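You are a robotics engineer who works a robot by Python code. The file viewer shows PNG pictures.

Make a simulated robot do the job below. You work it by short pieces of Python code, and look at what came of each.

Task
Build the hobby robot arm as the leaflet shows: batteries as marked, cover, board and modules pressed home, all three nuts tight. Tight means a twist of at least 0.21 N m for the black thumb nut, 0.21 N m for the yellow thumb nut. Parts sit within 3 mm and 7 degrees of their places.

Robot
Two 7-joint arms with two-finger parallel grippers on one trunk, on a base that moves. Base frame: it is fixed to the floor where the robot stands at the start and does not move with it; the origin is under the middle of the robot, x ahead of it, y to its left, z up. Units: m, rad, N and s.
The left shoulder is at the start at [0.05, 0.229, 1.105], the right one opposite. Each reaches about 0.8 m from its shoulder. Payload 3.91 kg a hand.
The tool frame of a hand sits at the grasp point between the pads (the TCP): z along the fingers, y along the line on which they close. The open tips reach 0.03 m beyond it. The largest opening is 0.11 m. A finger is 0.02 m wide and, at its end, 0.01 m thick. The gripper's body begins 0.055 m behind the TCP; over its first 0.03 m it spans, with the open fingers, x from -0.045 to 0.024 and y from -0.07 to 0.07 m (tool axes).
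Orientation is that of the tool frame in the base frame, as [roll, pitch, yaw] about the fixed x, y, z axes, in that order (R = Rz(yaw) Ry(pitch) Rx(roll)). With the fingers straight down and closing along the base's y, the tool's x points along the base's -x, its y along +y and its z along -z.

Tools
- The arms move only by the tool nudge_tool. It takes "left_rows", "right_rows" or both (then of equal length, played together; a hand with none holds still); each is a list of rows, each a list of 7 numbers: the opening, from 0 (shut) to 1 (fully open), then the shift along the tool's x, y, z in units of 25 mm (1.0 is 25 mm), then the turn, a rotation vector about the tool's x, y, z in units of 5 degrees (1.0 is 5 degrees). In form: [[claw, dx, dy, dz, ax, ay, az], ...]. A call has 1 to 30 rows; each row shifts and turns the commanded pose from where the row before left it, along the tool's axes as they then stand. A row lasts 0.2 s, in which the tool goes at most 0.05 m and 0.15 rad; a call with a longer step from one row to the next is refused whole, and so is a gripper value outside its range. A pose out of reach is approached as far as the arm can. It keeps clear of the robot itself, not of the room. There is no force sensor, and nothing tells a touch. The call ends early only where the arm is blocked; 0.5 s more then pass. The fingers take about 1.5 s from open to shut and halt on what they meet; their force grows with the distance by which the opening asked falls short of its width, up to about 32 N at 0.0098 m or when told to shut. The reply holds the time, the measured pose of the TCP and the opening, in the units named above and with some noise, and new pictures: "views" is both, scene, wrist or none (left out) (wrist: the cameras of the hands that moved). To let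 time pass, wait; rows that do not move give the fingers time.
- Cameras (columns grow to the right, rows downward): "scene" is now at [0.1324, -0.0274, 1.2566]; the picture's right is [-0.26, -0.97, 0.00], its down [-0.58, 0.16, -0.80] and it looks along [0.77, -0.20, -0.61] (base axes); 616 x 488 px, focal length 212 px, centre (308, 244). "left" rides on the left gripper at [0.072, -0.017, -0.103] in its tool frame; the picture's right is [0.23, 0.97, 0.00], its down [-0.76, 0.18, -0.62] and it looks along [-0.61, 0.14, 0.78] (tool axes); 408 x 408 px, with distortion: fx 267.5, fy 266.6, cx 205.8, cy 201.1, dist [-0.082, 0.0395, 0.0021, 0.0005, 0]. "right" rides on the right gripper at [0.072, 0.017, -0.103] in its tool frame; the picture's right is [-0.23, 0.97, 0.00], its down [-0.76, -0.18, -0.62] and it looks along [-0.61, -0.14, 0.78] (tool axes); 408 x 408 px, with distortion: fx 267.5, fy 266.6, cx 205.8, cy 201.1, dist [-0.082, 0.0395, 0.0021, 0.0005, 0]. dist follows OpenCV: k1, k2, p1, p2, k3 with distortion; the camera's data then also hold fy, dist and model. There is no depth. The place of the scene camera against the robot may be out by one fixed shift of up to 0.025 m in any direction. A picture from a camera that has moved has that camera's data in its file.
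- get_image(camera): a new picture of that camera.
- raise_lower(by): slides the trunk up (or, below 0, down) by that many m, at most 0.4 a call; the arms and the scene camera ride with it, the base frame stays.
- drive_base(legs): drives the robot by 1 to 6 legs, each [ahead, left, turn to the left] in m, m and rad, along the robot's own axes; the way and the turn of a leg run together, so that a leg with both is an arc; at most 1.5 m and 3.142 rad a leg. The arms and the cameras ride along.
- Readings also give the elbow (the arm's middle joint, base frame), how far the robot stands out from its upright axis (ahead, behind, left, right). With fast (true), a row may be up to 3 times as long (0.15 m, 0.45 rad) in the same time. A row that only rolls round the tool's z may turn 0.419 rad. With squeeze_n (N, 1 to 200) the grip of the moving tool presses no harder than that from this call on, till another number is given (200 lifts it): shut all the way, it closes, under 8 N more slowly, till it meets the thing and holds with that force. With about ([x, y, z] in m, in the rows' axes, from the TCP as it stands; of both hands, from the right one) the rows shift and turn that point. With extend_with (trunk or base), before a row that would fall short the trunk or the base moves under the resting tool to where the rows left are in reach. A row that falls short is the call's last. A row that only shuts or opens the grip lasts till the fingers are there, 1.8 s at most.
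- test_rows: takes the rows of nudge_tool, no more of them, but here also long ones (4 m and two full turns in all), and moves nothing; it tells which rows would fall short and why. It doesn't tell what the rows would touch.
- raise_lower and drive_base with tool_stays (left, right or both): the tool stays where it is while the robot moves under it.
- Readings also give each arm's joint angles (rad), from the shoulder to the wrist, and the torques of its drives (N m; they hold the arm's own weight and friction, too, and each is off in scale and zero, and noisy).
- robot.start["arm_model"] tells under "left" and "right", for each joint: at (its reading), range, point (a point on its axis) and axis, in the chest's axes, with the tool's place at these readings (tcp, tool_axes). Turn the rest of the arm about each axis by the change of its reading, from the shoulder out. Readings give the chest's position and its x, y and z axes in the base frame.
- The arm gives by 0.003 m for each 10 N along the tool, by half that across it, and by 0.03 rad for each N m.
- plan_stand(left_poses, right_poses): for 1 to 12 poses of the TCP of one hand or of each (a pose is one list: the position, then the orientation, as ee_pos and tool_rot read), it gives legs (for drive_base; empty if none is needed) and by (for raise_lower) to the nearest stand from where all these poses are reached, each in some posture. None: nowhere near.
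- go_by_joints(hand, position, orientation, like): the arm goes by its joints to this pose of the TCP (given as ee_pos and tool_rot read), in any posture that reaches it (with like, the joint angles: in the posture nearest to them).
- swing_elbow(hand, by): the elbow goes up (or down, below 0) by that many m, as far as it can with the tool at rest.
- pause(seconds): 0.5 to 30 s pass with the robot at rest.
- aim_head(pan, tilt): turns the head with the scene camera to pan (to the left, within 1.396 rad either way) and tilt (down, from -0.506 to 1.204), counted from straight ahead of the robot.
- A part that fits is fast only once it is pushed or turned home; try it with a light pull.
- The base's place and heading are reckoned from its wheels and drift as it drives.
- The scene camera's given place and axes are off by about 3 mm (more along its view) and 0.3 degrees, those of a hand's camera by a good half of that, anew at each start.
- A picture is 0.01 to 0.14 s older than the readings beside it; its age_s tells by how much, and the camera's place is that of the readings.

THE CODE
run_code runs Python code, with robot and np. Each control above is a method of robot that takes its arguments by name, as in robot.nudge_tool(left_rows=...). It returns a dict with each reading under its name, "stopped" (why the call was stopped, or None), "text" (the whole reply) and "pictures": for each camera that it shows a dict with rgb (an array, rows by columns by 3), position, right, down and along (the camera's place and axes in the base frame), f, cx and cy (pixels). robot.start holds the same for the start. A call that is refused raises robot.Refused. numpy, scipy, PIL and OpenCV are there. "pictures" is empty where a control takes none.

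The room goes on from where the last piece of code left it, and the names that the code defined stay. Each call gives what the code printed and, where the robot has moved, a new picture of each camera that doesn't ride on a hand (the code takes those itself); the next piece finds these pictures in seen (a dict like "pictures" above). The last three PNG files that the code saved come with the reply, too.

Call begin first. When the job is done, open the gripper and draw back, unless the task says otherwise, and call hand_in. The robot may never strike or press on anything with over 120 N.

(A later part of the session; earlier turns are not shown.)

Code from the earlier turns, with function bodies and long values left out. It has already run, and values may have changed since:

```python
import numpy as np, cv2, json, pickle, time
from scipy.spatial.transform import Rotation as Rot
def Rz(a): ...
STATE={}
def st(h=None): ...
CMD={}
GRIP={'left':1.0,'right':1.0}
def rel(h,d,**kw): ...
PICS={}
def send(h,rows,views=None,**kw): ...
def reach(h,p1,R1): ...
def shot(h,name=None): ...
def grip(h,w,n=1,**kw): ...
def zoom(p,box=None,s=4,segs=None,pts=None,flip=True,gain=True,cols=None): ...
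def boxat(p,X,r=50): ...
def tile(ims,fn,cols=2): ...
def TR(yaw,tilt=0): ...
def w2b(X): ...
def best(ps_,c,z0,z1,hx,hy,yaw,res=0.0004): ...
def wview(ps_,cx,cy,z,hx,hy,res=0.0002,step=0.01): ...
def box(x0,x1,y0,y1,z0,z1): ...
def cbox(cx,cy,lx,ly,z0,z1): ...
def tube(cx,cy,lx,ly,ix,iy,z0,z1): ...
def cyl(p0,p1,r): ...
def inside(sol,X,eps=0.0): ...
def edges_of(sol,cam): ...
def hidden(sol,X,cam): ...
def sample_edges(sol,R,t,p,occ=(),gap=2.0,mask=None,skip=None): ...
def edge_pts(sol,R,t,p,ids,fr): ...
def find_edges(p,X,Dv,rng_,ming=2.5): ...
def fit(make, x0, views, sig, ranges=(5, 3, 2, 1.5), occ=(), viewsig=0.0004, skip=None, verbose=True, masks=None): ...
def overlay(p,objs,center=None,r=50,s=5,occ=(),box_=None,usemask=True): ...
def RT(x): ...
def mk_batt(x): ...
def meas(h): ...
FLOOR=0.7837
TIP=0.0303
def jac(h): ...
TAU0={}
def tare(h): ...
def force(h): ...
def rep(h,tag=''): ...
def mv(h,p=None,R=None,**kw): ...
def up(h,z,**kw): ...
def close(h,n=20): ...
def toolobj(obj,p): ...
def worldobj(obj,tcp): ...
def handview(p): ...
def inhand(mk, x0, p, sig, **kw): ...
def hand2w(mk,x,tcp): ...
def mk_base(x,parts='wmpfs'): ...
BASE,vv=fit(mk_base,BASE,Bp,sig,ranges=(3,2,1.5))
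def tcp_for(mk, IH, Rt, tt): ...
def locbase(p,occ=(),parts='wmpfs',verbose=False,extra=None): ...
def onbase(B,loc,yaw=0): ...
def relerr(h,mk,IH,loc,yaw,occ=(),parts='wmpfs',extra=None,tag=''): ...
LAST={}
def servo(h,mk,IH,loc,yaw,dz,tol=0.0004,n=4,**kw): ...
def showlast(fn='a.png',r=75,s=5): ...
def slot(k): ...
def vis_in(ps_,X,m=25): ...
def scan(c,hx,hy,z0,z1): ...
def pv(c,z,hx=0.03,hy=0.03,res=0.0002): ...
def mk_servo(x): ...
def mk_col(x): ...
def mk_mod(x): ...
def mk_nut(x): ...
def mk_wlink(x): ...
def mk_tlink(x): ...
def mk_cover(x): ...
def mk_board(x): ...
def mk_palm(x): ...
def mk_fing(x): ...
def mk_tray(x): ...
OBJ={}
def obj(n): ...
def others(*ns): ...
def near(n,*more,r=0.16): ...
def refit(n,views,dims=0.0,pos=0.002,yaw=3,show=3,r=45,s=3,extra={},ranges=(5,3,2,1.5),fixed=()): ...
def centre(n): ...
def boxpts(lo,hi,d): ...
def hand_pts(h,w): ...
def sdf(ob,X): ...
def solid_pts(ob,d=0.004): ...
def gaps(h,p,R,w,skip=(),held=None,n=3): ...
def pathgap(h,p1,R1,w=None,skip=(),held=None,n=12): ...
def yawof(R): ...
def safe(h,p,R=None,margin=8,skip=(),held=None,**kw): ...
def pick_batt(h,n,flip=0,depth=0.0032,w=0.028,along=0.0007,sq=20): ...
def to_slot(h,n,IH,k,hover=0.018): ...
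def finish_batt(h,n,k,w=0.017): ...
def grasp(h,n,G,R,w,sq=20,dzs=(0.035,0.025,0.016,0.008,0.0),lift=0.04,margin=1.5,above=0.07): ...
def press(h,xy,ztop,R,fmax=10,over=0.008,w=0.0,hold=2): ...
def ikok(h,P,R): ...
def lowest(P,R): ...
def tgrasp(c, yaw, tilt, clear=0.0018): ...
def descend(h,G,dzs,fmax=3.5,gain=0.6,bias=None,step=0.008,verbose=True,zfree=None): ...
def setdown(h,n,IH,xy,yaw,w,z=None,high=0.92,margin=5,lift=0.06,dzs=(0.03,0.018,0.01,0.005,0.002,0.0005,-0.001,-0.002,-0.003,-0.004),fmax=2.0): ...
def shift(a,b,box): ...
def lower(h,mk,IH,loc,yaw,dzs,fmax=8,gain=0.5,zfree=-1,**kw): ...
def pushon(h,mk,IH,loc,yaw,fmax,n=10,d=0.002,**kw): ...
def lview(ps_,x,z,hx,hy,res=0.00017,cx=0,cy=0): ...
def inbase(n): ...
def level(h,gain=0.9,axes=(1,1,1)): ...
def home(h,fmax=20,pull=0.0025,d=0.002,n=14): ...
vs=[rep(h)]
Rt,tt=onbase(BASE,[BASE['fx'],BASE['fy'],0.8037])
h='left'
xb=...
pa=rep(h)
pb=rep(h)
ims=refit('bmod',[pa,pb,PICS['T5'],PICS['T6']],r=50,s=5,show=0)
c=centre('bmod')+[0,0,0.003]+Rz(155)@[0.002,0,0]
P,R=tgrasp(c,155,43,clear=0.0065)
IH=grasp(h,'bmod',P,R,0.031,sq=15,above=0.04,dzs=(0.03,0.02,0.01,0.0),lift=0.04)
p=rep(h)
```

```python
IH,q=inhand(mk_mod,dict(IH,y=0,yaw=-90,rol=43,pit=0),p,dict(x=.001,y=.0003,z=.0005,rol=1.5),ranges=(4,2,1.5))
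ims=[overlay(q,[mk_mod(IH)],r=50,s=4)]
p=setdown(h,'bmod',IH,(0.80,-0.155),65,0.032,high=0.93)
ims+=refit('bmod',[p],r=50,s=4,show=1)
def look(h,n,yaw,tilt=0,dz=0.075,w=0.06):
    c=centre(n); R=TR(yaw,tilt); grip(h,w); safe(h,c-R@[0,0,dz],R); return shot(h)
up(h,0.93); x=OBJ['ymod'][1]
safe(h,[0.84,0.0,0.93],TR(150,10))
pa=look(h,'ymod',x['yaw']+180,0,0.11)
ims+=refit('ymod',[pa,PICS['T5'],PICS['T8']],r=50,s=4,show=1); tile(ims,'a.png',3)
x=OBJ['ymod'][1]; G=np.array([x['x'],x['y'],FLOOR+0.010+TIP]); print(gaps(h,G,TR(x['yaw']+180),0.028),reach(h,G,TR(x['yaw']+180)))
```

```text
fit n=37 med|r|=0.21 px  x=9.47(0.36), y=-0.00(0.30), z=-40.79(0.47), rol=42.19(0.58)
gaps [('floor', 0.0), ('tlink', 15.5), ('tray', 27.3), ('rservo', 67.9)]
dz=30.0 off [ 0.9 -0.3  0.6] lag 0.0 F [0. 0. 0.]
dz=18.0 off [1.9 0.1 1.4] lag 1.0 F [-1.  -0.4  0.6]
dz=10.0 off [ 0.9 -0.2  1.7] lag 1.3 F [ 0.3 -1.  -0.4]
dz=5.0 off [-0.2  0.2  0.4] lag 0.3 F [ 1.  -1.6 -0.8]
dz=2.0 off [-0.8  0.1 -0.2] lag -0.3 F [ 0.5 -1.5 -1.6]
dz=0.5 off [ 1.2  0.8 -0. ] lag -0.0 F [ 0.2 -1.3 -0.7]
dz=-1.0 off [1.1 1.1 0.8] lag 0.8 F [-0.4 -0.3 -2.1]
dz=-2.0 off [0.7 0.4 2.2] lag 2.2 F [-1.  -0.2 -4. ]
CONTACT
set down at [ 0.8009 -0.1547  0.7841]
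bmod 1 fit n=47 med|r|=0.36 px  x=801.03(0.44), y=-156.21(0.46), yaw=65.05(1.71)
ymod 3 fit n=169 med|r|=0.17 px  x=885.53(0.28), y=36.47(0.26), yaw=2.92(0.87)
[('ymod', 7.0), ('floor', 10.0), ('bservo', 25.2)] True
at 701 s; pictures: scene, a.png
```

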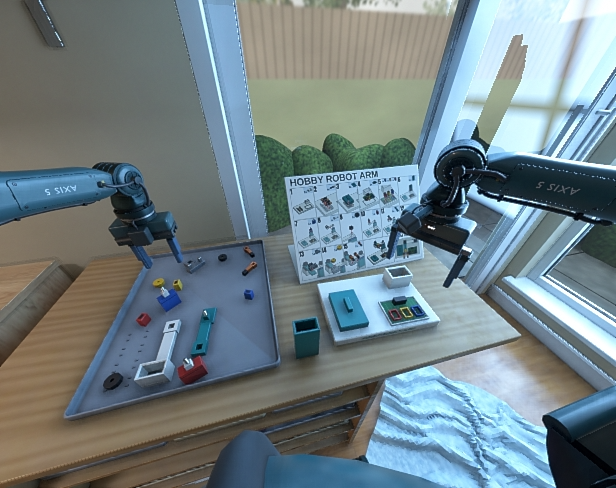

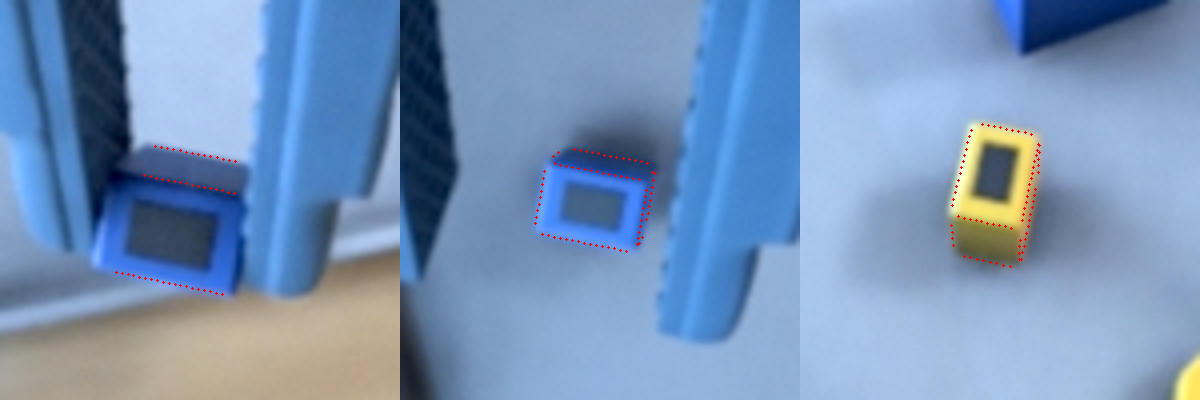

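```python
def square(IH):
    return dict(IH,y=0,rol=0,pit=0,yaw=90*round(IH['yaw']/90))
IH=square(grasp(h,'ymod',G,TR(x['yaw']+180),0.028,sq=15,above=0.05,dzs=(0.03,0.015,0.0)))
p=setdown(h,'ymod',IH,(0.745,-0.14),-30,0.028,high=0.93); ims=refit('ymod',[p],r=50,s=4,show=1)
up(h,0.93); x=OBJ['rmod'][1]
pa=look(h,'rmod',x['yaw']+180,0,0.12); ims+=refit('rmod',[pa,PICS['T7'],PICS['T8']],r=50,s=4,show=1)
x=OBJ['rmod'][1]; G=np.array([x['x'],x['y'],FLOOR+0.010+TIP])
IH=square(grasp(h,'rmod',G,TR(x['yaw']+180),0.028,sq=15,above=0.05,dzs=(0.03,0.015,0.0)))
p=setdown(h,'rmod',IH,(0.685,-0.14),-30,0.028,high=0.93); ims+=refit('rmod',[p],r=50,s=4,show=1)
tile(ims,'a.png',3)
up(h,0.95); safe(h,[0.74,0.10,0.99],TR(100,0))
```

```text
gaps [('ymod', 7.0), ('floor', 10.0), ('bservo', 25.2), ('ynut', 26.3)]
dz=30.0 off [1.3 1.  2.2] lag 0.0 F [0. 0. 0.]
dz=15.0 off [0.9 1.3 0.3] lag -0.5 F [ 0.  -0.3  0.2]
dz=0.0 off [-0.  -0.2  0. ] lag -0.6 F [-0.2  0.  -0.2]
closed 0.0133
expected in hand [ -0.   -0.4 -40.3] [   0.2    0.  -179.9]
gaps [('floor', 0.0), ('tray', 37.8), ('bmod', 38.0), ('tlink', 45.6)]
dz=30.0 off [1.3 1.  1.9] lag 0.0 F [0. 0. 0.]
dz=18.0 off [1.7 1.3 0. ] lag -1.1 F [-0.8 -0.7  0. ]
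dz=10.0 off [1.  0.2 1.3] lag 0.8 F [-0.7 -0.9 -0.7]
dz=5.0 off [-0.4 -0.4  0. ] lag -0.6 F [-0.5 -0.2  0.4]
dz=2.0 off [ 0.4 -0.5  1. ] lag 0.7 F [-0.  -0.8 -0.9]
dz=0.5 off [-0.4 -0.9  0.2] lag -0.0 F [ 0.3 -0.7 -1.1]
dz=-1.0 off [-0.4 -0.8  1.7] lag 1.5 F [-0.1  0.3 -3.7]
CONTACT
set down at [ 0.7448 -0.1409  0.7844]
ymod 1 fit n=63 med|r|=0.18 px  x=745.03(0.45), y=-140.80(0.42), yaw=-29.68(1.09)
rmod 3 fit n=137 med|r|=0.26 px  x=787.79(0.31), y=91.45(0.29), yaw=-22.92(1.21)
gaps [('rmod', 7.1), ('floor', 10.0), ('bservo', 23.2), ('wlink', 30.2)]
dz=30.0 off [0.8 0.8 2.7] lag 0.0 F [0. 0. 0.]
dz=15.0 off [1.5 0.4 0.8] lag -0.3 F [-1.2 -0.7  1.6]
dz=0.0 off [-0.3  1.  -0.4] lag -0.8 F [-0.2 -0.2  1. ]
closed 0.0132
expected in hand [ -0.4   0.8 -40.4] [  0.1   0.1 179.9]
gaps [('floor', 0.0), ('ymod', 32.0), ('tray', 37.2), ('col', 40.3)]
dz=30.0 off [1.5 0.2 1.7] lag 0.0 F [0. 0. 0.]
dz=18.0 off [1.4 0.8 1.2] lag 0.1 F [-0.4 -1.6 -1.2]
dz=10.0 off [-0.2  0.3 -0.2] lag -0.8 F [-1.3  0.1  0.5]
dz=5.0 off [ 1.6 -0.1  0.3] lag -0.3 F [ 0.2 -0.9 -0.5]
dz=2.0 off [-1.4 -0.6  1. ] lag 0.6 F [-0.1 -0.9 -1.3]
dz=0.5 off [-0.7  0.3  0.2] lag 0.0 F [-0.6 -0.6 -0.8]
dz=-1.0 off [0.  0.5 0.6] lag 0.4 F [-1.  -0.3 -0.3]
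dz=-2.0 off [ 0.2 -0.2  2.3] lag 2.1 F [ 0.2 -0.8 -2.4]
CONTACT
set down at [ 0.6853 -0.1401  0.784 ]
rmod 1 fit n=67 med|r|=0.27 px  x=686.07(0.45), y=-139.80(0.42), yaw=-29.56(1.19)
at 748 s; pictures: scene, a.png
```

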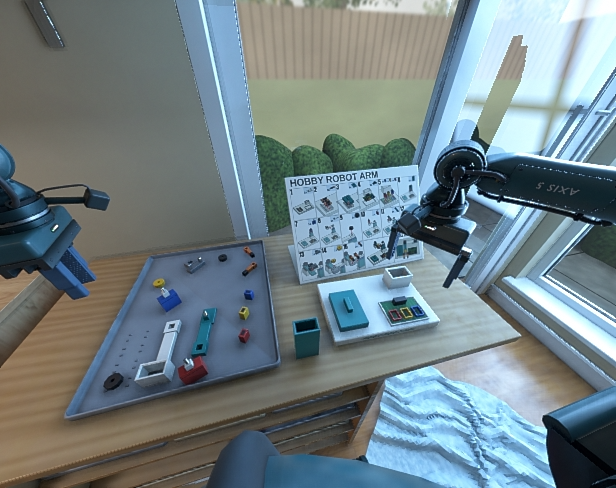

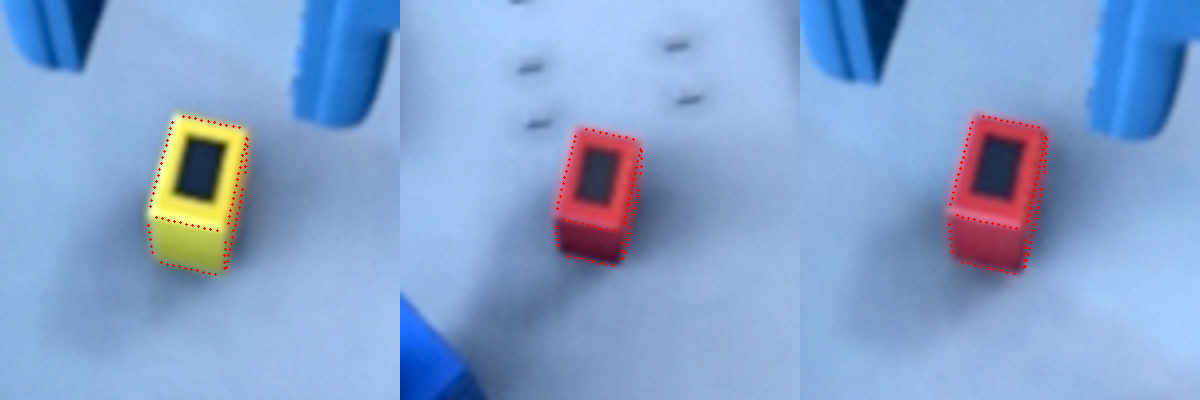

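```python
def mk_mod(x):
    a,b,z=x['cx']/2,x['cy']/2,x['h']+0.0002; C=[np.array(c) for c in[(a,b,z),(a,-b,z),(-a,-b,z),(-a,b,z)]]
    return ([cbox(0,0,x['lx'],x['ly'],0,x['h'])]+[('l',C[i],C[(i+1)%4]) for i in range(4)],)+RT(x)
for n in('bmod','ymod','rmod'): OBJ[n]=(mk_mod,dict(OBJ[n][1],cx=.0118,cy=.007,lx=.0197,ly=.0139,h=.025))
h='right'; grip(h,0.11); up(h,0.97)
safe(h,[0.72,-0.25,0.96],TR(-30)); vs=[]
safe(h,[0.72,-0.14,0.89],TR(-30)); vs.append(shot(h))
safe(h,[0.75,-0.14,0.89],TR(-115)); vs.append(shot(h))
safe(h,[0.75,-0.16,0.89],TR(-190)); vs.append(shot(h))
vs.append(look(h,'bmod',65-180,0,0.065))
VM=vs
ims=refit('ymod',vs,dims=0.0007,r=35,s=5,show=3,ranges=(3,2,1.5))
dm={k:OBJ['ymod'][1][k] for k in('lx','ly','h','cx','cy')}
for n in('bmod','rmod'): OBJ[n][1].update(dm); ims+=refit(n,vs[::-1],r=35,s=5,show=3,ranges=(3,2,1.5))
tile(ims,'a.png',3)
```

```text
ymod 4 fit n=244 med|r|=0.26 px  x=745.69(0.24), y=-140.82(0.23), yaw=-29.31(0.75), lx=19.51(0.23), ly=13.73(0.20), h=25.17(0.35), cx=11.84(0.39), cy=7.61(0.30)
bmod 4 fit n=356 med|r|=0.23 px  x=800.74(0.22), y=-155.21(0.22), yaw=64.91(0.56)
rmod 4 fit n=307 med|r|=0.29 px  x=685.61(0.26), y=-139.89(0.22), yaw=-29.74(0.70)
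at 763 s; pictures: scene, a.png
```

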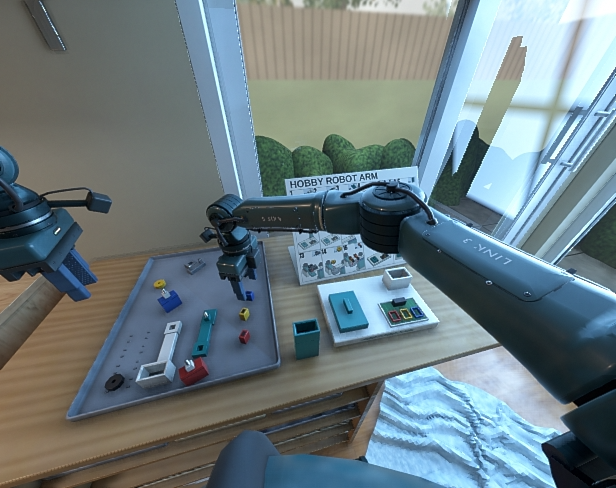

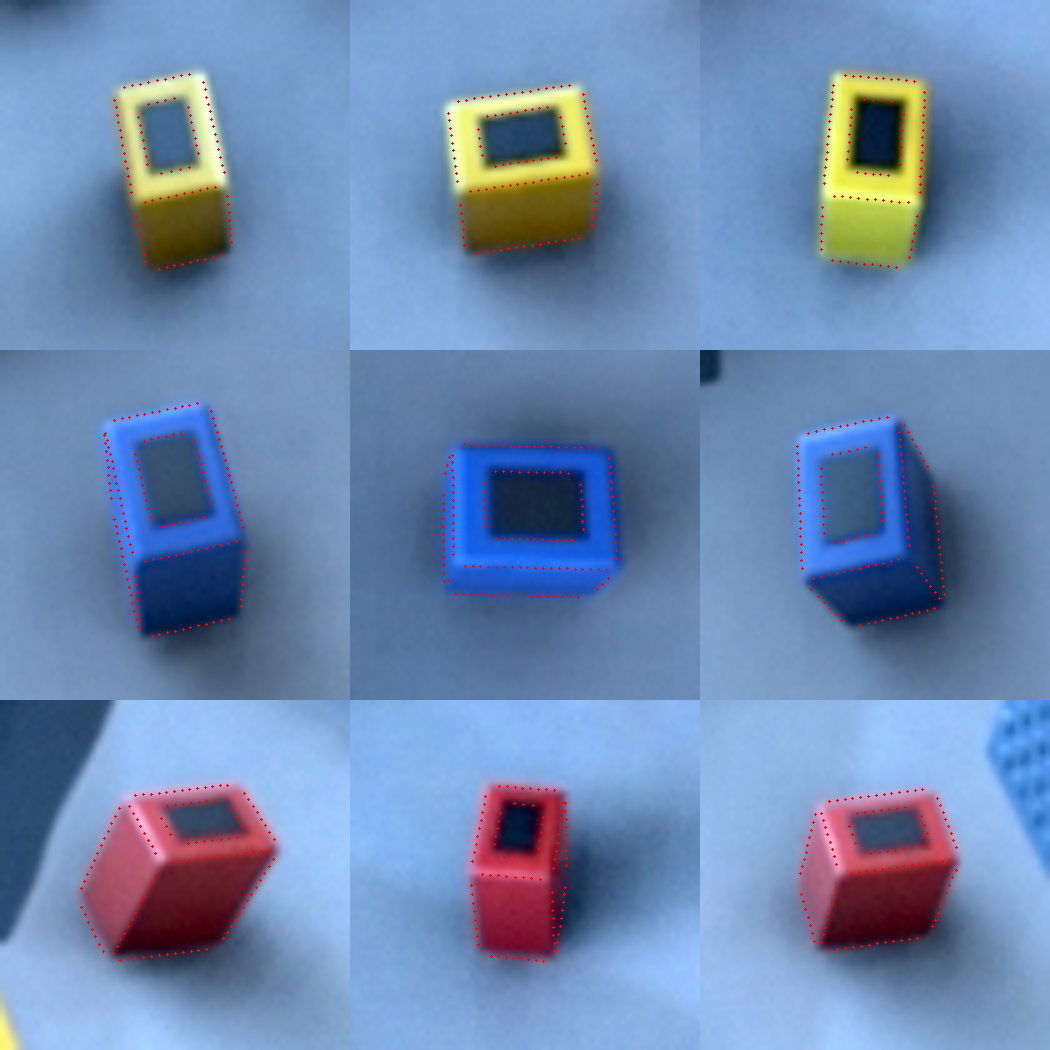

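```python
lib19=r'''
def relerr(h,mk,IH,loc,yaw,ref='base',occ=None,skip=None,tag='',extra=None,parts=None,ranges=(3,2,1.5)):
    p=shot(h); held=hand2w(mk,IH,p['tcp']); mkr,x0=OBJ[ref]
    mkb=mkr if extra is None else (lambda x:(mkr(x)[0]+extra,)+RT(x))
    oc=[held]+([o for o in near(ref,*HELD,r=0.2)] if occ is None else list(occ))
    B,_=fit(mkb,x0,[p],dict(x=.0015,y=.0015,z=.0004,yaw=.15),viewsig=0,occ=oc,ranges=ranges,verbose=False,skip=skip)
    Rt,tt=onbase(B,loc,yaw); e=Rz(BASE['yaw']).T@(held[2]-tt); a=np.degrees(Rot.from_matrix(held[1]@Rt.T).as_rotvec())
    s=f"{tag} part-target {(e*1000).round(2)} deg {a.round(2)} | ref d {(B['x']-x0['x'])*1000:.1f} {(B['y']-x0['y'])*1000:.1f} {(B['z']-x0['z'])*1000:.1f} {B['yaw']-x0['yaw']:.2f} | tcp-cmd {((p['tcp'][0]-CMD[h][0])*1000).round(1)}"
    if h in TAU0: s+=f' F {force(h).round(1)}'
    print(s); LAST.update(p=p,held=held,B=B,base=mkb(B),e=e,a=a); return Rz(BASE['yaw'])@e,a
HELD=[]
def carry(h,n,IH,loc,yw,KW,high=0.96,hovers=(0.05,0.03,0.016),via=(0.72,-0.33),margin=8):
    mk=OBJ[n][0]; HELD[:]=[n]; held=(mk,IH)
    Rt,tt=onbase(OBJ[KW.get('ref','base')][1],loc,yw); P,R=tcp_for(mk,IH,Rt,tt); print('target',P,round(yawof(R),1),gaps(h,P,R,STATE[h+'_opening']+0.006,skip=(n,),n=4))
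    if CMD[h][0][2]<high: up(h,high)
    if via is not None: safe(h,[via[0],via[1],high],None,skip=(n,),held=held,margin=margin)
    safe(h,[P[0],P[1],max(high,P[2]+hovers[0])],R,skip=(n,),held=held,margin=margin); b=np.zeros(3)
    for dz in hovers:
        mv(h,P+b+[0,0,dz]); e,a=relerr(h,mk,IH,loc,yw,**KW); b=b-0.5*(e-[0,0,dz])
    if np.abs(a).max()>0.3: level(h); relerr(h,mk,IH,loc,yw,**KW)
    LAST['target']=(Rt,tt)
def show(fn='a.png',r=75,s=4):
    c=LAST['held'][2]; tile([overlay(LAST['p'],[LAST['held'],LAST['base']],r=r,s=s),zoom(LAST['p'],boxat(LAST['p'],c,r),s)],fn)
def seated(n,ref,loc,yw):
    R_,t_=onbase(OBJ[ref][1],loc,yw); OBJ[n][1].update(x=t_[0],y=t_[1],z=t_[2],yaw=OBJ[ref][1]['yaw']+yw,pit=0,rol=0); HELD[:]=[]
'''
open('lib19.py','w').write(lib19); exec(lib19)
def pick_mod(n,flip):
    x=OBJ[n][1]; G=np.array([x['x'],x['y'],FLOOR+0.0115+TIP])
    IH=square(grasp(h,n,G,TR(x['yaw']-flip),0.028,sq=25,above=0.05,dzs=(0.03,0.015,0.0),lift=0.035)); p=shot(h)
    IH,q=inhand(mk_mod,IH,p,dict(x=.001,y=.0002,z=.0003),ranges=(3,2,1.5)); return IH,overlay(q,[mk_mod(IH)],r=50,s=4)
skipB=lambda X:(np.abs(X[:,0])>0.0285)|(np.abs(X[:,1])>0.042)
KW=dict(ref='board',skip=skipB); xb=OBJ['board'][1]
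IH,im=pick_mod('bmod',180); tile([im],'b.png',1)
loc=[xb['sc'],-xb['sp'],xb['h']]; yw=180
carry(h,'bmod',IH,loc,yw,KW); show()
```

```text
gaps [('bmod', 7.1), ('floor', 11.5), ('ymod', 15.7), ('tray', 33.6)]
dz=30.0 off [ 1.   2.2 -5.7] lag 0.0 F [0. 0. 0.]
dz=15.0 off [ 0.1 -1.1 -1.5] lag 0.8 F [-0.4 -0.4  0.8]
dz=0.0 off [-0.7 -0.1 -1.5] lag -0.2 F [ 0.3  0.2 -0.1]
closed 0.013
expected in hand [ -0.6   0.6 -40.3] [ -0.1  -0.4 179.9]
fit n=41 med|r|=0.12 px  x=-1.30(0.20), y=-0.01(0.15), z=-40.33(0.28)
target [ 0.6348 -0.5433  0.8482] -3.9 [('board', 2.5), ('base', 7.8), ('floor', 34.2), ('cover', 96.1)]
 part-target [ 0.59  1.96 46.94] deg [-0.34  0.4  -0.13] | ref d 0.4 -0.7 -0.1 -0.00 | tcp-cmd [ 1.4  1.4 -3.2] F [-1.   1.1 -6.5]
 part-target [-1.02  1.28 29.8 ] deg [-0.36  0.45 -0.17] | ref d -0.0 -0.6 0.1 -0.01 | tcp-cmd [-0.3  1.9 -1.7] F [-0.3  1.5 -7.5]
 part-target [ 0.81 -0.38 15.65] deg [-0.32  0.42 -0.1 ] | ref d 0.3 -0.1 -0.1 0.00 | tcp-cmd [ 1.3  1.3 -2.1] F [-1.2  0.9 -6.2]
 part-target [ 0.47 -0.37 16.32] deg [-0.01 -0.22 -0.14] | ref d 0.4 -0.0 0.0 -0.03 | tcp-cmd [ 0.9  1.4 -1.3] F [-1.2  1.  -6.7]
at 780 s; pictures: scene, b.png, a.png
```

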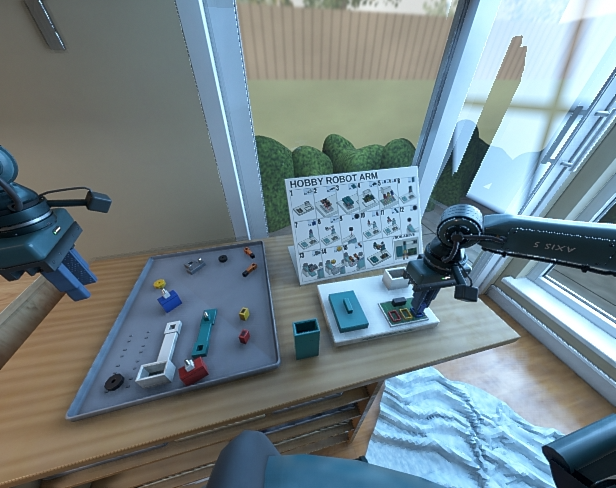

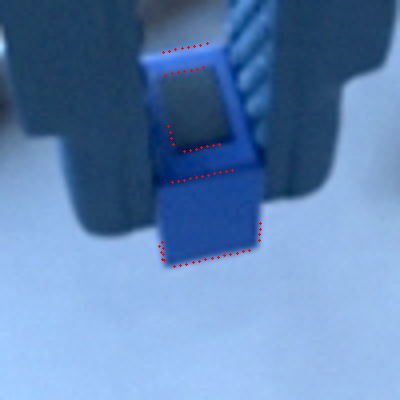

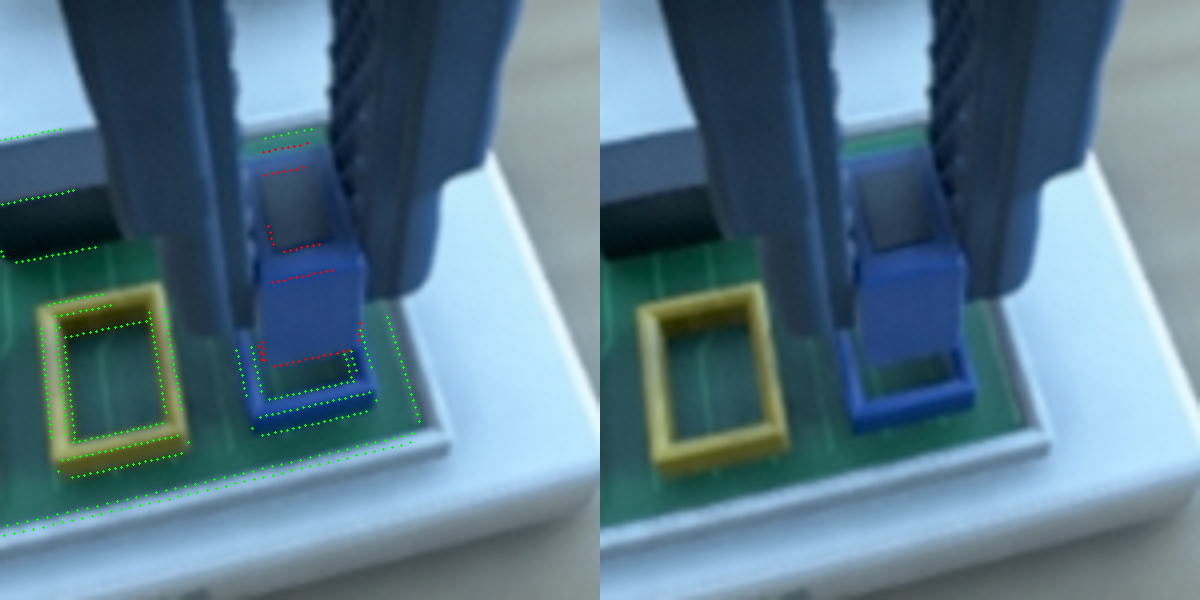

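```python
e=lower(h,mk_mod,IH,loc,yw,[0.012,0.009,0.007,0.005,0.002,0.0,-0.002],fmax=5,**KW); show()
if abs(e[2])<0.0018: fast=home(h,18)
```

```text
part-target [ 0.47 -0.36 16.28] deg [-0.01 -0.22 -0.14] | ref d 0.4 -0.0 0.0 -0.03 | tcp-cmd [ 0.9  1.4 -1.3] F [-1.2  1.  -6.7]
dz=12.0 part-target [-0.48 -0.03 12.52] deg [-0.01 -0.21 -0.12] | ref d 0.3 -0.1 -0.1 -0.02 | tcp-cmd [ 0.   1.5 -0.9] F [ 0.6 -0.2 -0.9]
dz=9.0 part-target [-0.21  0.13  9.03] deg [ 0.04  0.04 -0.15] | ref d -0.1 -0.1 -0.2 -0.05 | tcp-cmd [-0.1  1.6 -1.5] F [ 0.7 -0.   0.2]
dz=7.0 part-target [-0.11  0.06  8.04] deg [ 0.08  0.05 -0.12] | ref d -1.1 -0.4 -0.1 -0.03 | tcp-cmd [-1.1  1.2 -0.5] F [ 2.3 -0.7 -1.2]
dz=5.0 part-target [-0.02  0.15  6.12] deg [ 0.03  0.07 -0.2 ] | ref d 0.0 0.8 -0.1 -0.05 | tcp-cmd [ 0.2  2.6 -0.4] F [ 4.1 -0.1 -3.7]
dz=2.0 part-target [-0.23  0.02  4.64] deg [ 0.01  0.05 -0.11] | ref d -0.1 -0.1 -0.0 -0.03 | tcp-cmd [-0.1  1.6  1.3] F [ 5.  -0.  -7.7]
at 783 s; pictures: scene, a.png
```

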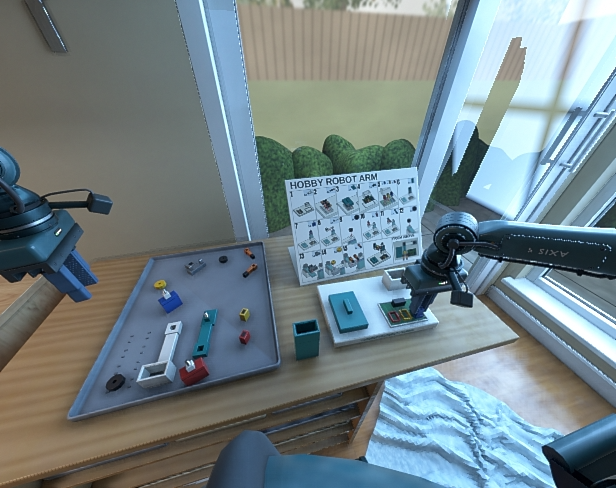

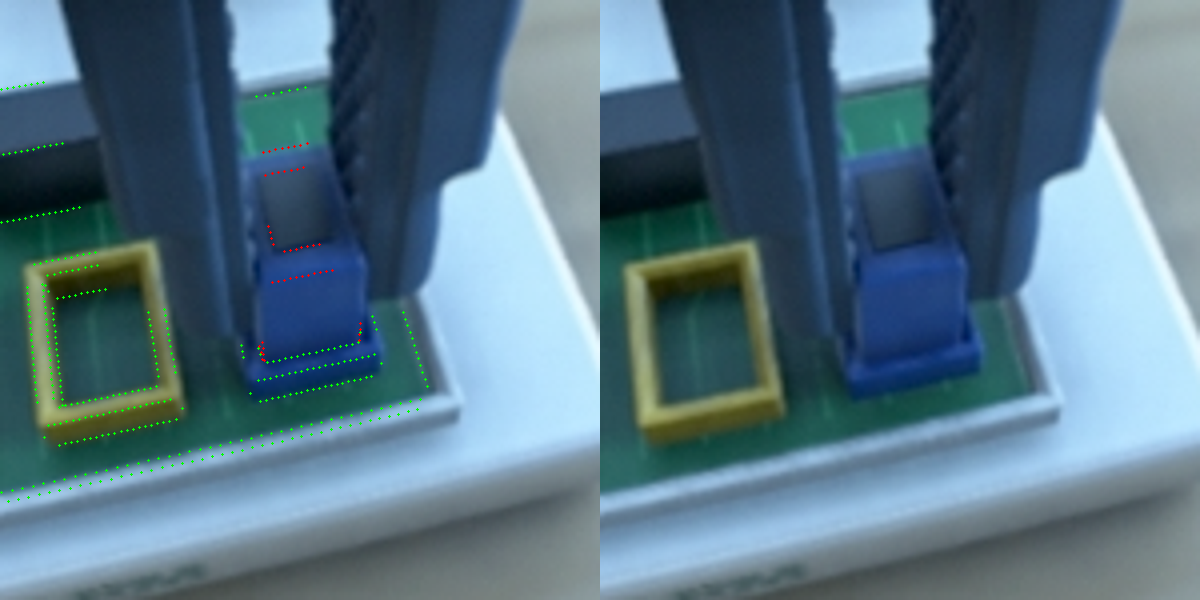

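```python
lib20=r'''
def sideload(h):
    F=force(h); s=F[:2]+np.array([0.08,0.17])*min(F[2],0)*(1 if h=='right' else 0); return s,F
def lower(h,mk,IH,loc,yaw,dzs,fmax=8,gain=0.5,zin=0.0,fresh=True,**kw):
    # above zin: steer by the camera; below: give way to side loads
    e,a=relerr(h,mk,IH,loc,yaw,**kw)
    if fresh: tare(h); LAST['z0']=CMD[h][0][2]-e[2]
    z=LAST['z0']
    for dz in dzs:
        p=CMD[h][0].copy(); s,F=sideload(h)
        if e[2]>zin: p[:2]-=gain*e[:2]*(np.abs(e[:2])>0.0003)
        else: p[:2]-=np.clip(s*(np.abs(s)>1.5)/6000,-0.0008,0.0008)
        p[2]=z+dz; mv(h,p,step=0.004,hold=1)
        e,a=relerr(h,mk,IH,loc,yaw,tag=f'dz={dz*1000:.1f}',**kw); F=force(h)
        if -F[2]>fmax and e[2]-dz>0.001 or -F[2]>fmax+5: break
    return e
'''
open('lib20.py','w').write(lib20); exec(lib20)
e=lower(h,mk_mod,IH,loc,yw,[0.002,0.001,0.0,-0.001,-0.002,-0.003],fmax=12,zin=0.009,fresh=False,**KW); show()
```

```text
part-target [-0.25  0.02  4.69] deg [ 0.01  0.05 -0.11] | ref d -0.0 -0.1 -0.1 -0.03 | tcp-cmd [-0.1  1.6  1.3] F [ 5.  -0.  -7.7]
dz=2.0 part-target [-0.39 -0.05  4.89] deg [ 0.02 -0.24 -0.09] | ref d 0.5 -0.3 0.1 -0.03 | tcp-cmd [0.8 1.3 1.6] F [ 2.3 -1.5 -6.2]
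dz=1.0 part-target [-0.26  0.05  3.41] deg [ 0.03 -0.22 -0.07] | ref d 0.3 0.2 0.0 -0.03 | tcp-cmd [1.  1.5 1.1] F [ 3.2  0.4 -7.5]
dz=0.0 part-target [-0.15  0.13  2.93] deg [-0.01 -0.44 -0.08] | ref d -0.0 0.3 -0.1 -0.02 | tcp-cmd [1.1 1.7 1.5] F [-0.1 -0.6 -5.8]
dz=-1.0 part-target [-0.13  0.11  1.84] deg [ 0.13 -0.31 -0.13] | ref d 0.3 -0.7 -0.1 -0.02 | tcp-cmd [1.6 0.3 1.4] F [ 1.8 -1.7 -6.2]
dz=-2.0 part-target [-0.03  0.19  0.77] deg [ 0.05 -0.44 -0.07] | ref d 0.3 0.2 -0.2 -0.01 | tcp-cmd [1.6 0.8 1.3] F [-0.1 -1.5 -5.7]
dz=-3.0 part-target [-0.32  0.06  1.06] deg [-0.13 -0.4  -0.13] | ref d -0.1 0.6 -0.0 -0.03 | tcp-cmd [0.9 0.8 2.7] F [ 0.3  0.9 -7.8]
at 786 s; pictures: scene, a.png
```

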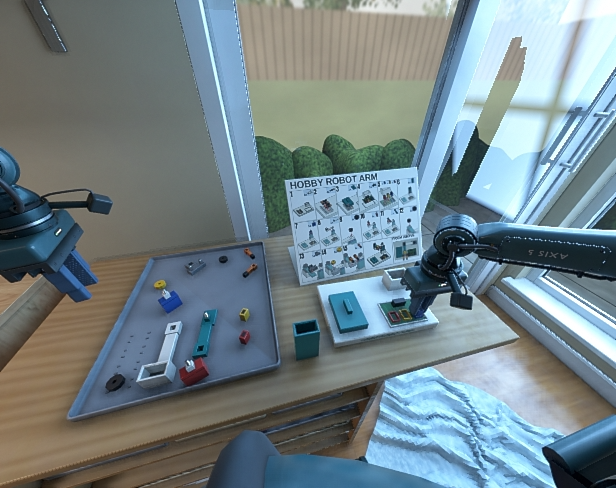

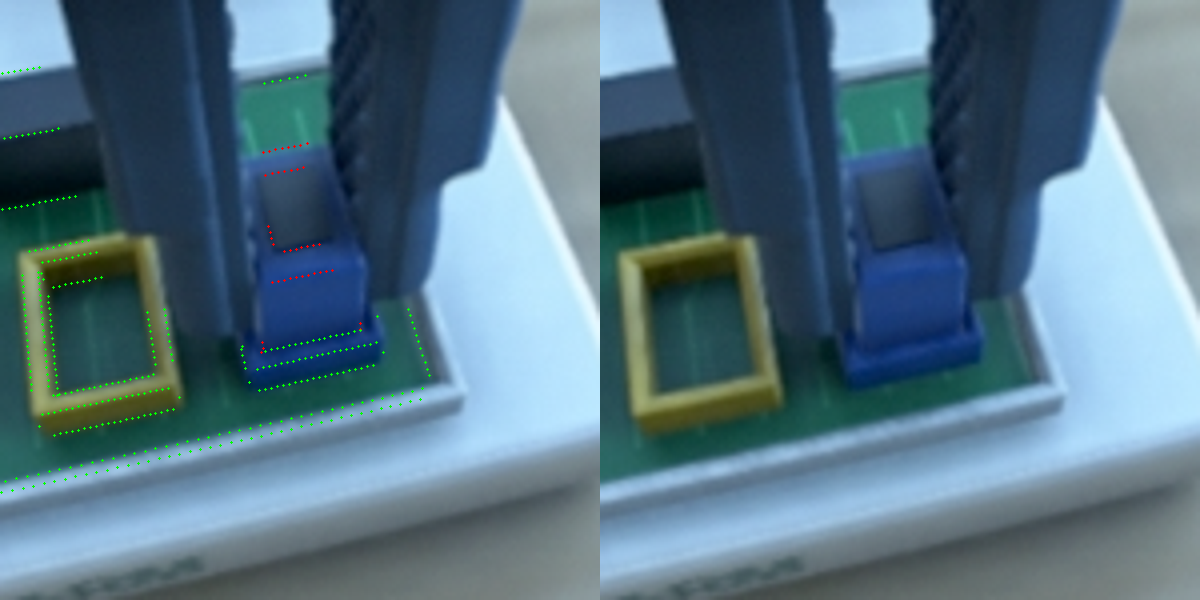

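```python
fast=home(h,20); relerr(h,mk_mod,IH,loc,yw,**KW); inhand(mk_mod,IH,LAST['p'],dict(x=.0005,z=.001),ranges=(2,1.5),occ=[]);
```

```text
push cmd 844.6 z 849.1 F [  2.6   1.9 -14.3]
push cmd 842.6 z 849.1 F [  2.    2.2 -13.7]
push cmd 840.6 z 848.1 F [  2.9   2.3 -18.6]
push cmd 838.6 z 848.0 F [  3.9   2.9 -23.1]
pull cmd 847.0 z 848.6 F [ 0.1  0.7 -5.2]
pull cmd 848.0 z 848.6 F [-0.5  0.7 -2.9]
pull cmd 849.0 z 848.3 F [-0.6  2.9 -2. ]
pull cmd 850.0 z 848.8 F [-2.1  1.7  0.5]
pull cmd 851.0 z 848.9 F [-2.8  2.8  3. ]
pull cmd 852.0 z 849.6 F [-1.8  2.2  2.1]
pull cmd 853.0 z 849.7 F [-1.5  2.3  1.3]
pull cmd 854.0 z 851.3 F [-2.2  3.3  2.9]
LOOSE
 part-target [-0.08  0.16  0.84] deg [-0.09 -0.33 -0.22] | ref d 0.3 -0.7 -0.1 0.03 | tcp-cmd [ 1.6 -0.4  2. ] F [ 0.2  2.  -4.8]
fit n=33 med|r|=0.37 px  x=-1.35(0.35), z=-40.37(0.65)
at 793 s; pictures: scene
```

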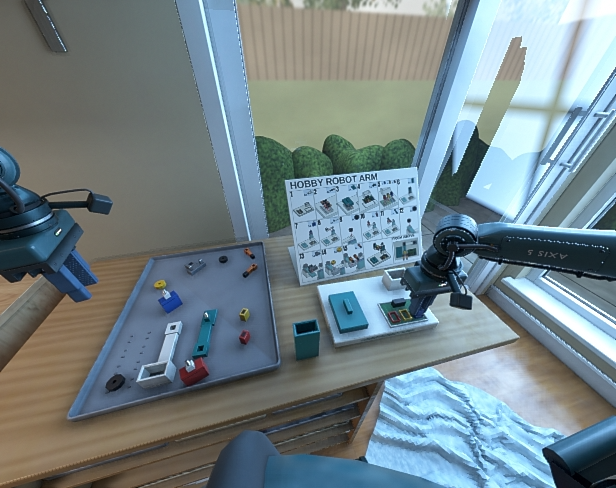

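```python
def presshome(h,fmax=20,d=0.002,n=14):
    zs=[]
    for i in range(n):
        rel(h,[0,0,-d],quiet=True,hold=1); p=shot(h); F=force(h); zs.append(p['tcp'][0][2]); print(f'push cmd {CMD[h][0][2]*1000:.1f} z {zs[-1]*1000:.1f} F {F.round(1)}')
        if -F[2]>fmax or STATE.get('bad'): break
    send(h,[[GRIP[h],0,0,0,0,0,0]]*3); LAST['ph']=shot(h); z0=np.mean(zs[-2:])
    up(h,z0-0.002,step=0.004); print('unloaded F',force(h).round(1)); return z0
z0=presshome(h,25); relerr(h,mk_mod,IH,loc,yw,**KW)
grip(h,0.020,2); up(h,0.885,step=0.01); seated('bmod','board',loc,yw); grip(h,0.07); vs=[shot(h)]
safe(h,[0.635,-0.53,0.90],TR(-90,-10)); vs.append(shot(h))
print(obj('bmod')[2]); tile(refit('bmod',vs,r=50,s=5,show=2,ranges=(3,2,1.5),extra=dict(z=0.002),yaw=1),'a.png')
```

```text
push cmd 845.0 z 849.0 F [-1.4  2.5 -6.7]
push cmd 843.0 z 848.8 F [  1.7   2.3 -11.9]
push cmd 841.0 z 847.9 F [  0.2   3.4 -16.2]
push cmd 839.0 z 847.8 F [  3.2   3.5 -21.3]
push cmd 837.0 z 847.2 F [  2.8   4.3 -25.3]
unloaded F [-0.3  2.7 -9.5]
 part-target [ 0.22  0.28 -0.27] deg [-0.19 -0.46 -0.28] | ref d -0.2 0.3 -0.3 0.06 | tcp-cmd [1.3 0.8 2.2] F [-0.3  2.7 -9.5]
[ 0.6335 -0.5433  0.8079]
bmod 2 fit n=139 med|r|=0.31 px  x=633.51(0.34), y=-544.31(0.40), yaw=176.29(0.71), z=807.17(0.73)
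at 806 s; pictures: scene, a.png
```

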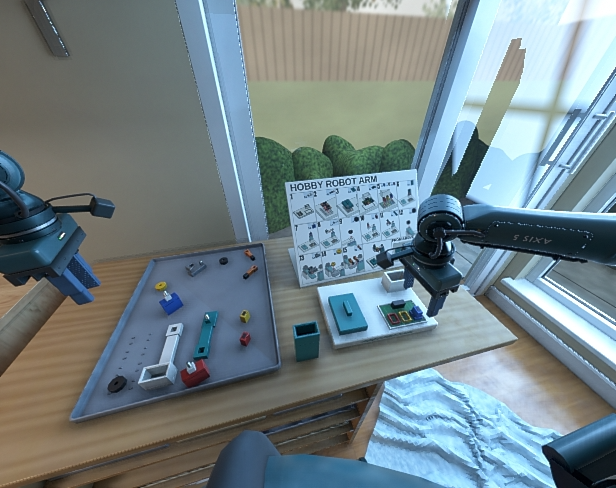

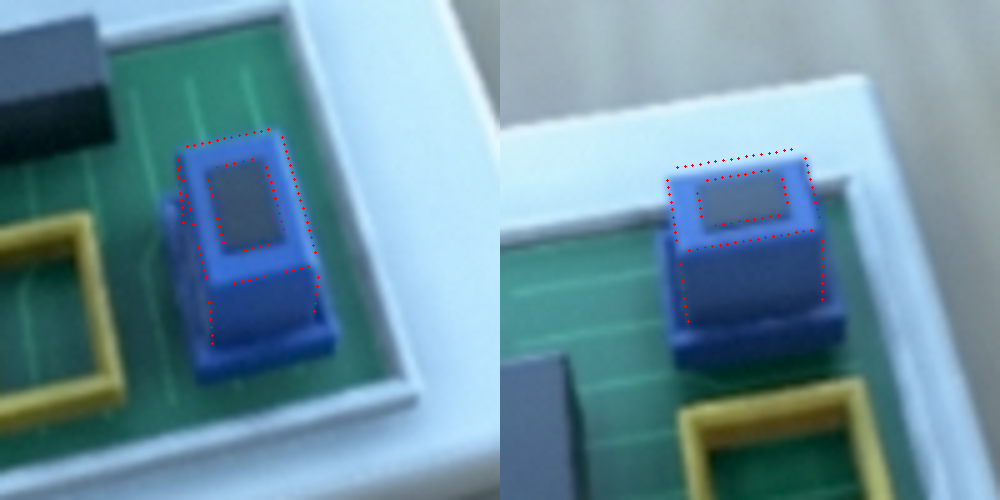

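```python
seated('bmod','board',loc,yw)
def fetch_mod(n):
    x=OBJ[n][1]; up(h,0.96); safe(h,[0.72,-0.30,0.96],TR(x['yaw'])); safe(h,[x['x'],x['y'],0.93],TR(x['yaw']))
    pa=look(h,n,x['yaw'],0,0.075); refit(n,[pa]+VM[:2],show=0,ranges=(3,2,1.5))
    return pick_mod(n,0)
IH,im=fetch_mod('ymod')
loc=[xb['sc'],0,xb['h']]; yw=0
carry(h,'ymod',IH,loc,yw,KW,hovers=(0.06,0.04,0.025,0.016)); show()
e=lower(h,mk_mod,IH,loc,yw,[0.012,0.010,0.008,0.006,0.004,0.002,0.0,-0.002],fmax=10,zin=0.0075,**KW); show('b.png')
```

```text
ymod 3 fit n=235 med|r|=0.25 px  x=745.83(0.26), y=-141.04(0.25), yaw=-29.57(0.75)
gaps [('ymod', 7.1), ('floor', 11.5), ('rmod', 32.4), ('tray', 37.3)]
dz=30.0 off [ 0.3 -0.  -5.2] lag 0.0 F [0. 0. 0.]
dz=15.0 off [ 0.3 -0.8 -2.2] lag -0.1 F [ 0.1 -0.3  1.1]
dz=0.0 off [ 2.  -0.6 -1.5] lag -0.2 F [ 0.4  0.7 -0.7]
closed 0.0131
expected in hand [ -1.9  -0.  -40.3] [ 0.7 -0.2 -0.1]
fit n=48 med|r|=0.31 px  x=-1.15(0.21), y=0.06(0.14), z=-40.34(0.29)
target [ 0.6366 -0.5145  0.8482] -3.9 [('bmod', 2.2), ('board', 2.5), ('base', 12.3), ('floor', 34.2)]
 part-target [-0.11  0.33 57.19] deg [-0.46  0.46 -0.2 ] | ref d -0.7 -1.3 -0.1 0.04 | tcp-cmd [-0.4 -0.6 -2.9] F [ 0.3 -0.9 -7.9]
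 part-target [-0.43 -0.47 37.72] deg [-0.38  0.42 -0.24] | ref d 0.8 0.1 -0.2 0.06 | tcp-cmd [ 0.6  0.1 -3.9] F [-0.5 -1.2 -7.2]
 part-target [ 1.16 -0.49 25.36] deg [-0.39  0.46 -0.22] | ref d -0.1 0.1 -0.1 0.03 | tcp-cmd [ 1.1 -0.3 -2.3] F [-0.1 -0.9 -7.8]
 part-target [-0.81 -0.09 17.5 ] deg [-0.46  0.43 -0.25] | ref d 0.8 0.5 -0.1 0.02 | tcp-cmd [ 0.6  0.4 -1. ] F [-0.8 -1.2 -6.7]
 part-target [-0.57  0.03 17.34] deg [-0.08 -0.2  -0.17] | ref d 0.6 0.1 -0.2 0.03 | tcp-cmd [ 0.5  0.2 -1.2] F [-1.2 -1.2 -6.9]
 part-target [-0.57 -0.02 17.33] deg [-0.08 -0.2  -0.18] | ref d 0.6 0.2 -0.2 0.04 | tcp-cmd [ 0.5  0.2 -1.2] F [-1.2 -1.2 -6.9]
dz=12.0 part-target [ 0.19  0.77 10.79] deg [-0.08 -0.18 -0.2 ] | ref d 1.0 0.8 -0.0 0.07 | tcp-cmd [ 1.4  1.6 -2.3] F [0.1 0.  1. ]
dz=10.0 part-target [ 0.03 -0.17  9.45] deg [-0.11 -0.21 -0.21] | ref d 0.1 -0.4 -0.0 0.03 | tcp-cmd [ 0.3 -0.2 -1.6] F [ 1.1 -0.4  0.1]
dz=8.0 part-target [ 0.11 -1.07  7.27] deg [-0.05 -0.19 -0.19] | ref d 0.2 -0.1 0.0 0.03 | tcp-cmd [ 0.4 -0.8 -1.7] F [ 1.  -0.7 -2.4]
dz=6.0 part-target [0.14 0.39 5.82] deg [-0.12 -0.25 -0.2 ] | ref d -0.4 -0.1 -0.1 0.05 | tcp-cmd [-0.1  0.6 -1.3] F [ 0.9  0.1 -2.8]
dz=4.0 part-target [0.07 0.33 4.48] deg [-0.2  -0.34 -0.22] | ref d 0.4 -0.4 -0.0 0.03 | tcp-cmd [ 0.6  0.4 -0.6] F [ 1.2  0.6 -5.7]
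dz=2.0 part-target [0.03 0.33 3.94] deg [-0.2  -0.27 -0.24] | ref d 0.4 -0.4 -0.0 0.05 | tcp-cmd [0.5 0.4 0.9] F [ 2.2  0.6 -7.6]
dz=0.0 part-target [0.02 0.32 2.06] deg [-0.14 -0.42 -0.18] | ref d -0.4 -0.1 -0.1 0.04 | tcp-cmd [-0.1  0.7  1. ] F [ 0.4  1.2 -7.4]
dz=-2.0 part-target [ 0.28  0.29 -0.37] deg [-0.31 -0.39 -0.26] | ref d -0.3 -0.3 -0.2 0.02 | tcp-cmd [0.3 0.5 0.4] F [ 0.2  3.1 -6.7]
at 833 s; pictures: scene, a.png, b.png
```

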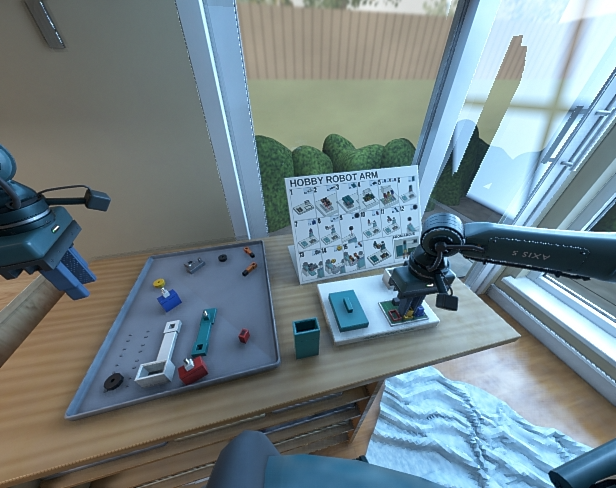

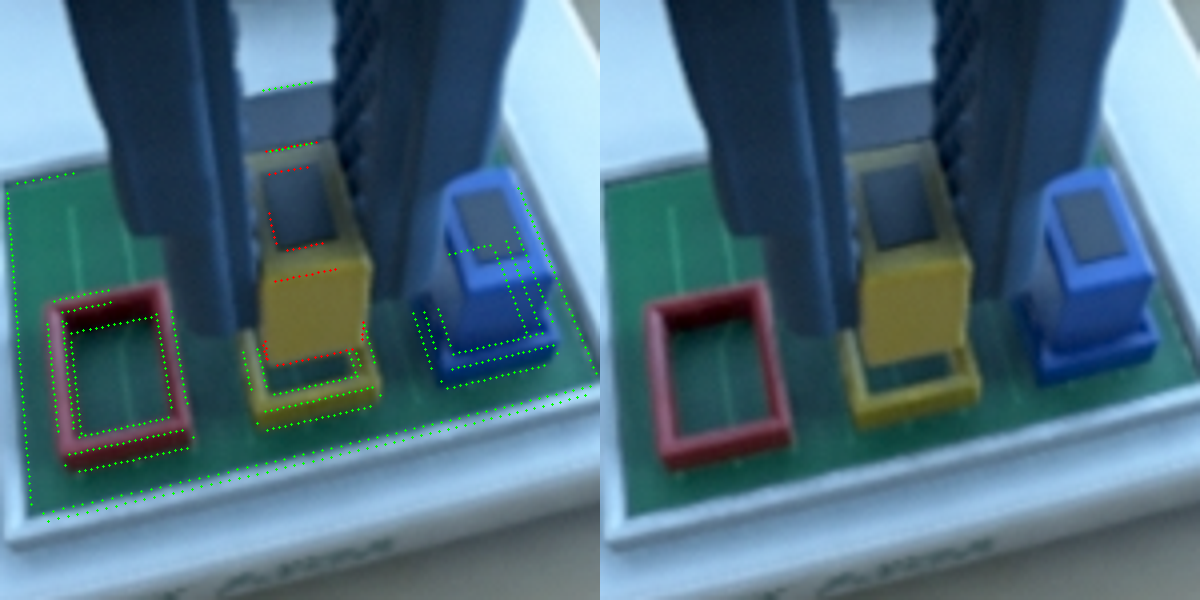

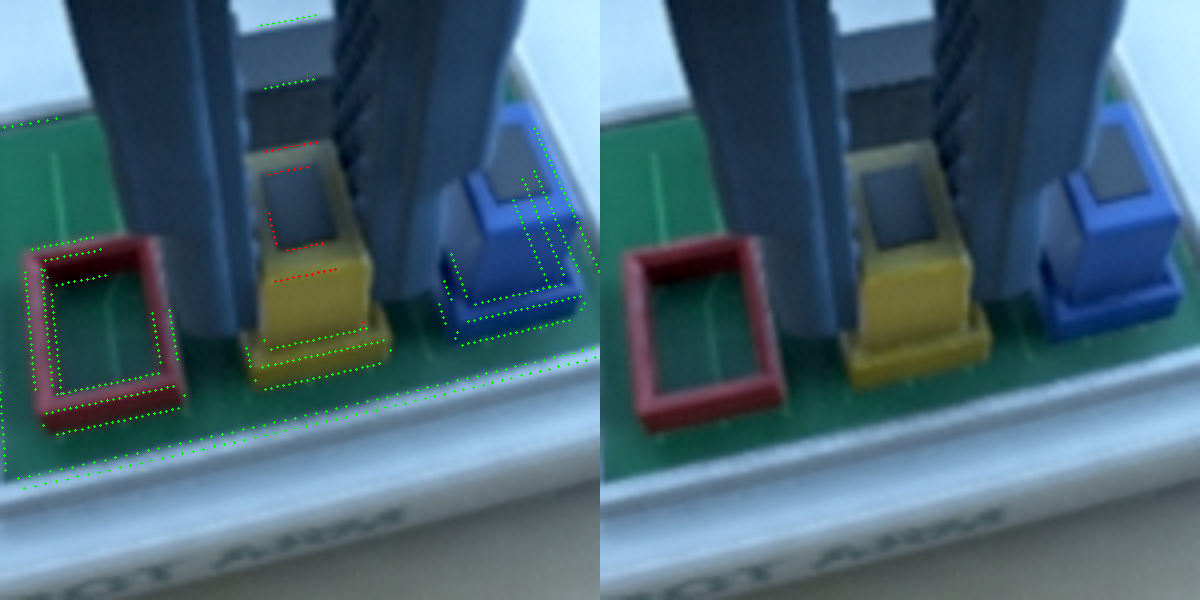

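```python
z0=presshome(h,26)
for k in range(6):
    rel(h,[0,0,0.001],quiet=True,hold=1); relerr(h,mk_mod,IH,loc,yw,tag='pull',**KW)
    if force(h)[2]>1.0: break
z0=presshome(h,14); relerr(h,mk_mod,IH,loc,yw,**KW)
grip(h,0.019,2); up(h,0.885,step=0.01); seated('ymod','board',loc,yw); grip(h,0.07)
```

```text
push cmd 845.3 z 847.5 F [ 0.1  1.4 -7.9]
push cmd 843.3 z 847.3 F [  2.8   2.4 -16.6]
push cmd 841.3 z 847.2 F [  1.7   2.6 -16.8]
push cmd 839.3 z 847.7 F [  2.6   2.9 -21.5]
push cmd 837.3 z 847.7 F [  4.    3.4 -26.8]
unloaded F [ 0.9  1.6 -8.9]
pull part-target [ 0.01  0.19 -0.2 ] deg [-0.19 -0.41 -0.21] | ref d 1.2 -0.2 -0.1 0.04 | tcp-cmd [1.5 0.5 1.2] F [-0.2  0.8 -6.3]
pull part-target [ 0.    0.16 -0.19] deg [-0.18 -0.41 -0.23] | ref d 1.2 -0.2 -0.1 0.06 | tcp-cmd [1.5 0.4 0.2] F [-1.7  0.6 -1.8]
pull part-target [ 0.02  0.13 -0.18] deg [-0.18 -0.42 -0.23] | ref d 1.2 -0.1 -0.1 0.06 | tcp-cmd [ 1.4  0.5 -0.8] F [-0.6  0.8 -4.1]
pull part-target [ 0.    0.23 -0.12] deg [-0.17 -0.41 -0.24] | ref d 1.2 -0.2 -0.1 0.08 | tcp-cmd [ 1.5  0.5 -1.7] F [-2.3  0.8 -1.7]
pull part-target [ 0.02  0.24 -0.13] deg [-0.17 -0.42 -0.23] | ref d 1.2 -0.2 -0.1 0.07 | tcp-cmd [ 1.4  0.5 -2.7] F [-2.9  0.9  0.2]
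pull part-target [ 0.03  0.27 -0.05] deg [-0.16 -0.42 -0.22] | ref d 1.1 -0.3 -0.1 0.05 | tcp-cmd [ 1.4  0.4 -3.6] F [-3.   0.6  1.1]
push cmd 849.7 z 848.1 F [-3.3  0.7  0.3]
push cmd 847.7 z 848.2 F [-2.3  1.  -4.3]
push cmd 845.7 z 848.1 F [-0.8  1.4 -8.5]
push cmd 843.7 z 847.3 F [ -0.7   2.4 -13. ]
push cmd 841.7 z 847.2 F [  0.3   2.6 -16.9]
unloaded F [  0.4   1.6 -11.7]
 part-target [ 0.34  0.37 -0.84] deg [-0.21 -0.51 -0.2 ] | ref d 0.7 0.7 -0.2 0.02 | tcp-cmd [1.3 1.5 1.9] F [  0.4   1.6 -11.7]
at 847 s; pictures: scene
```

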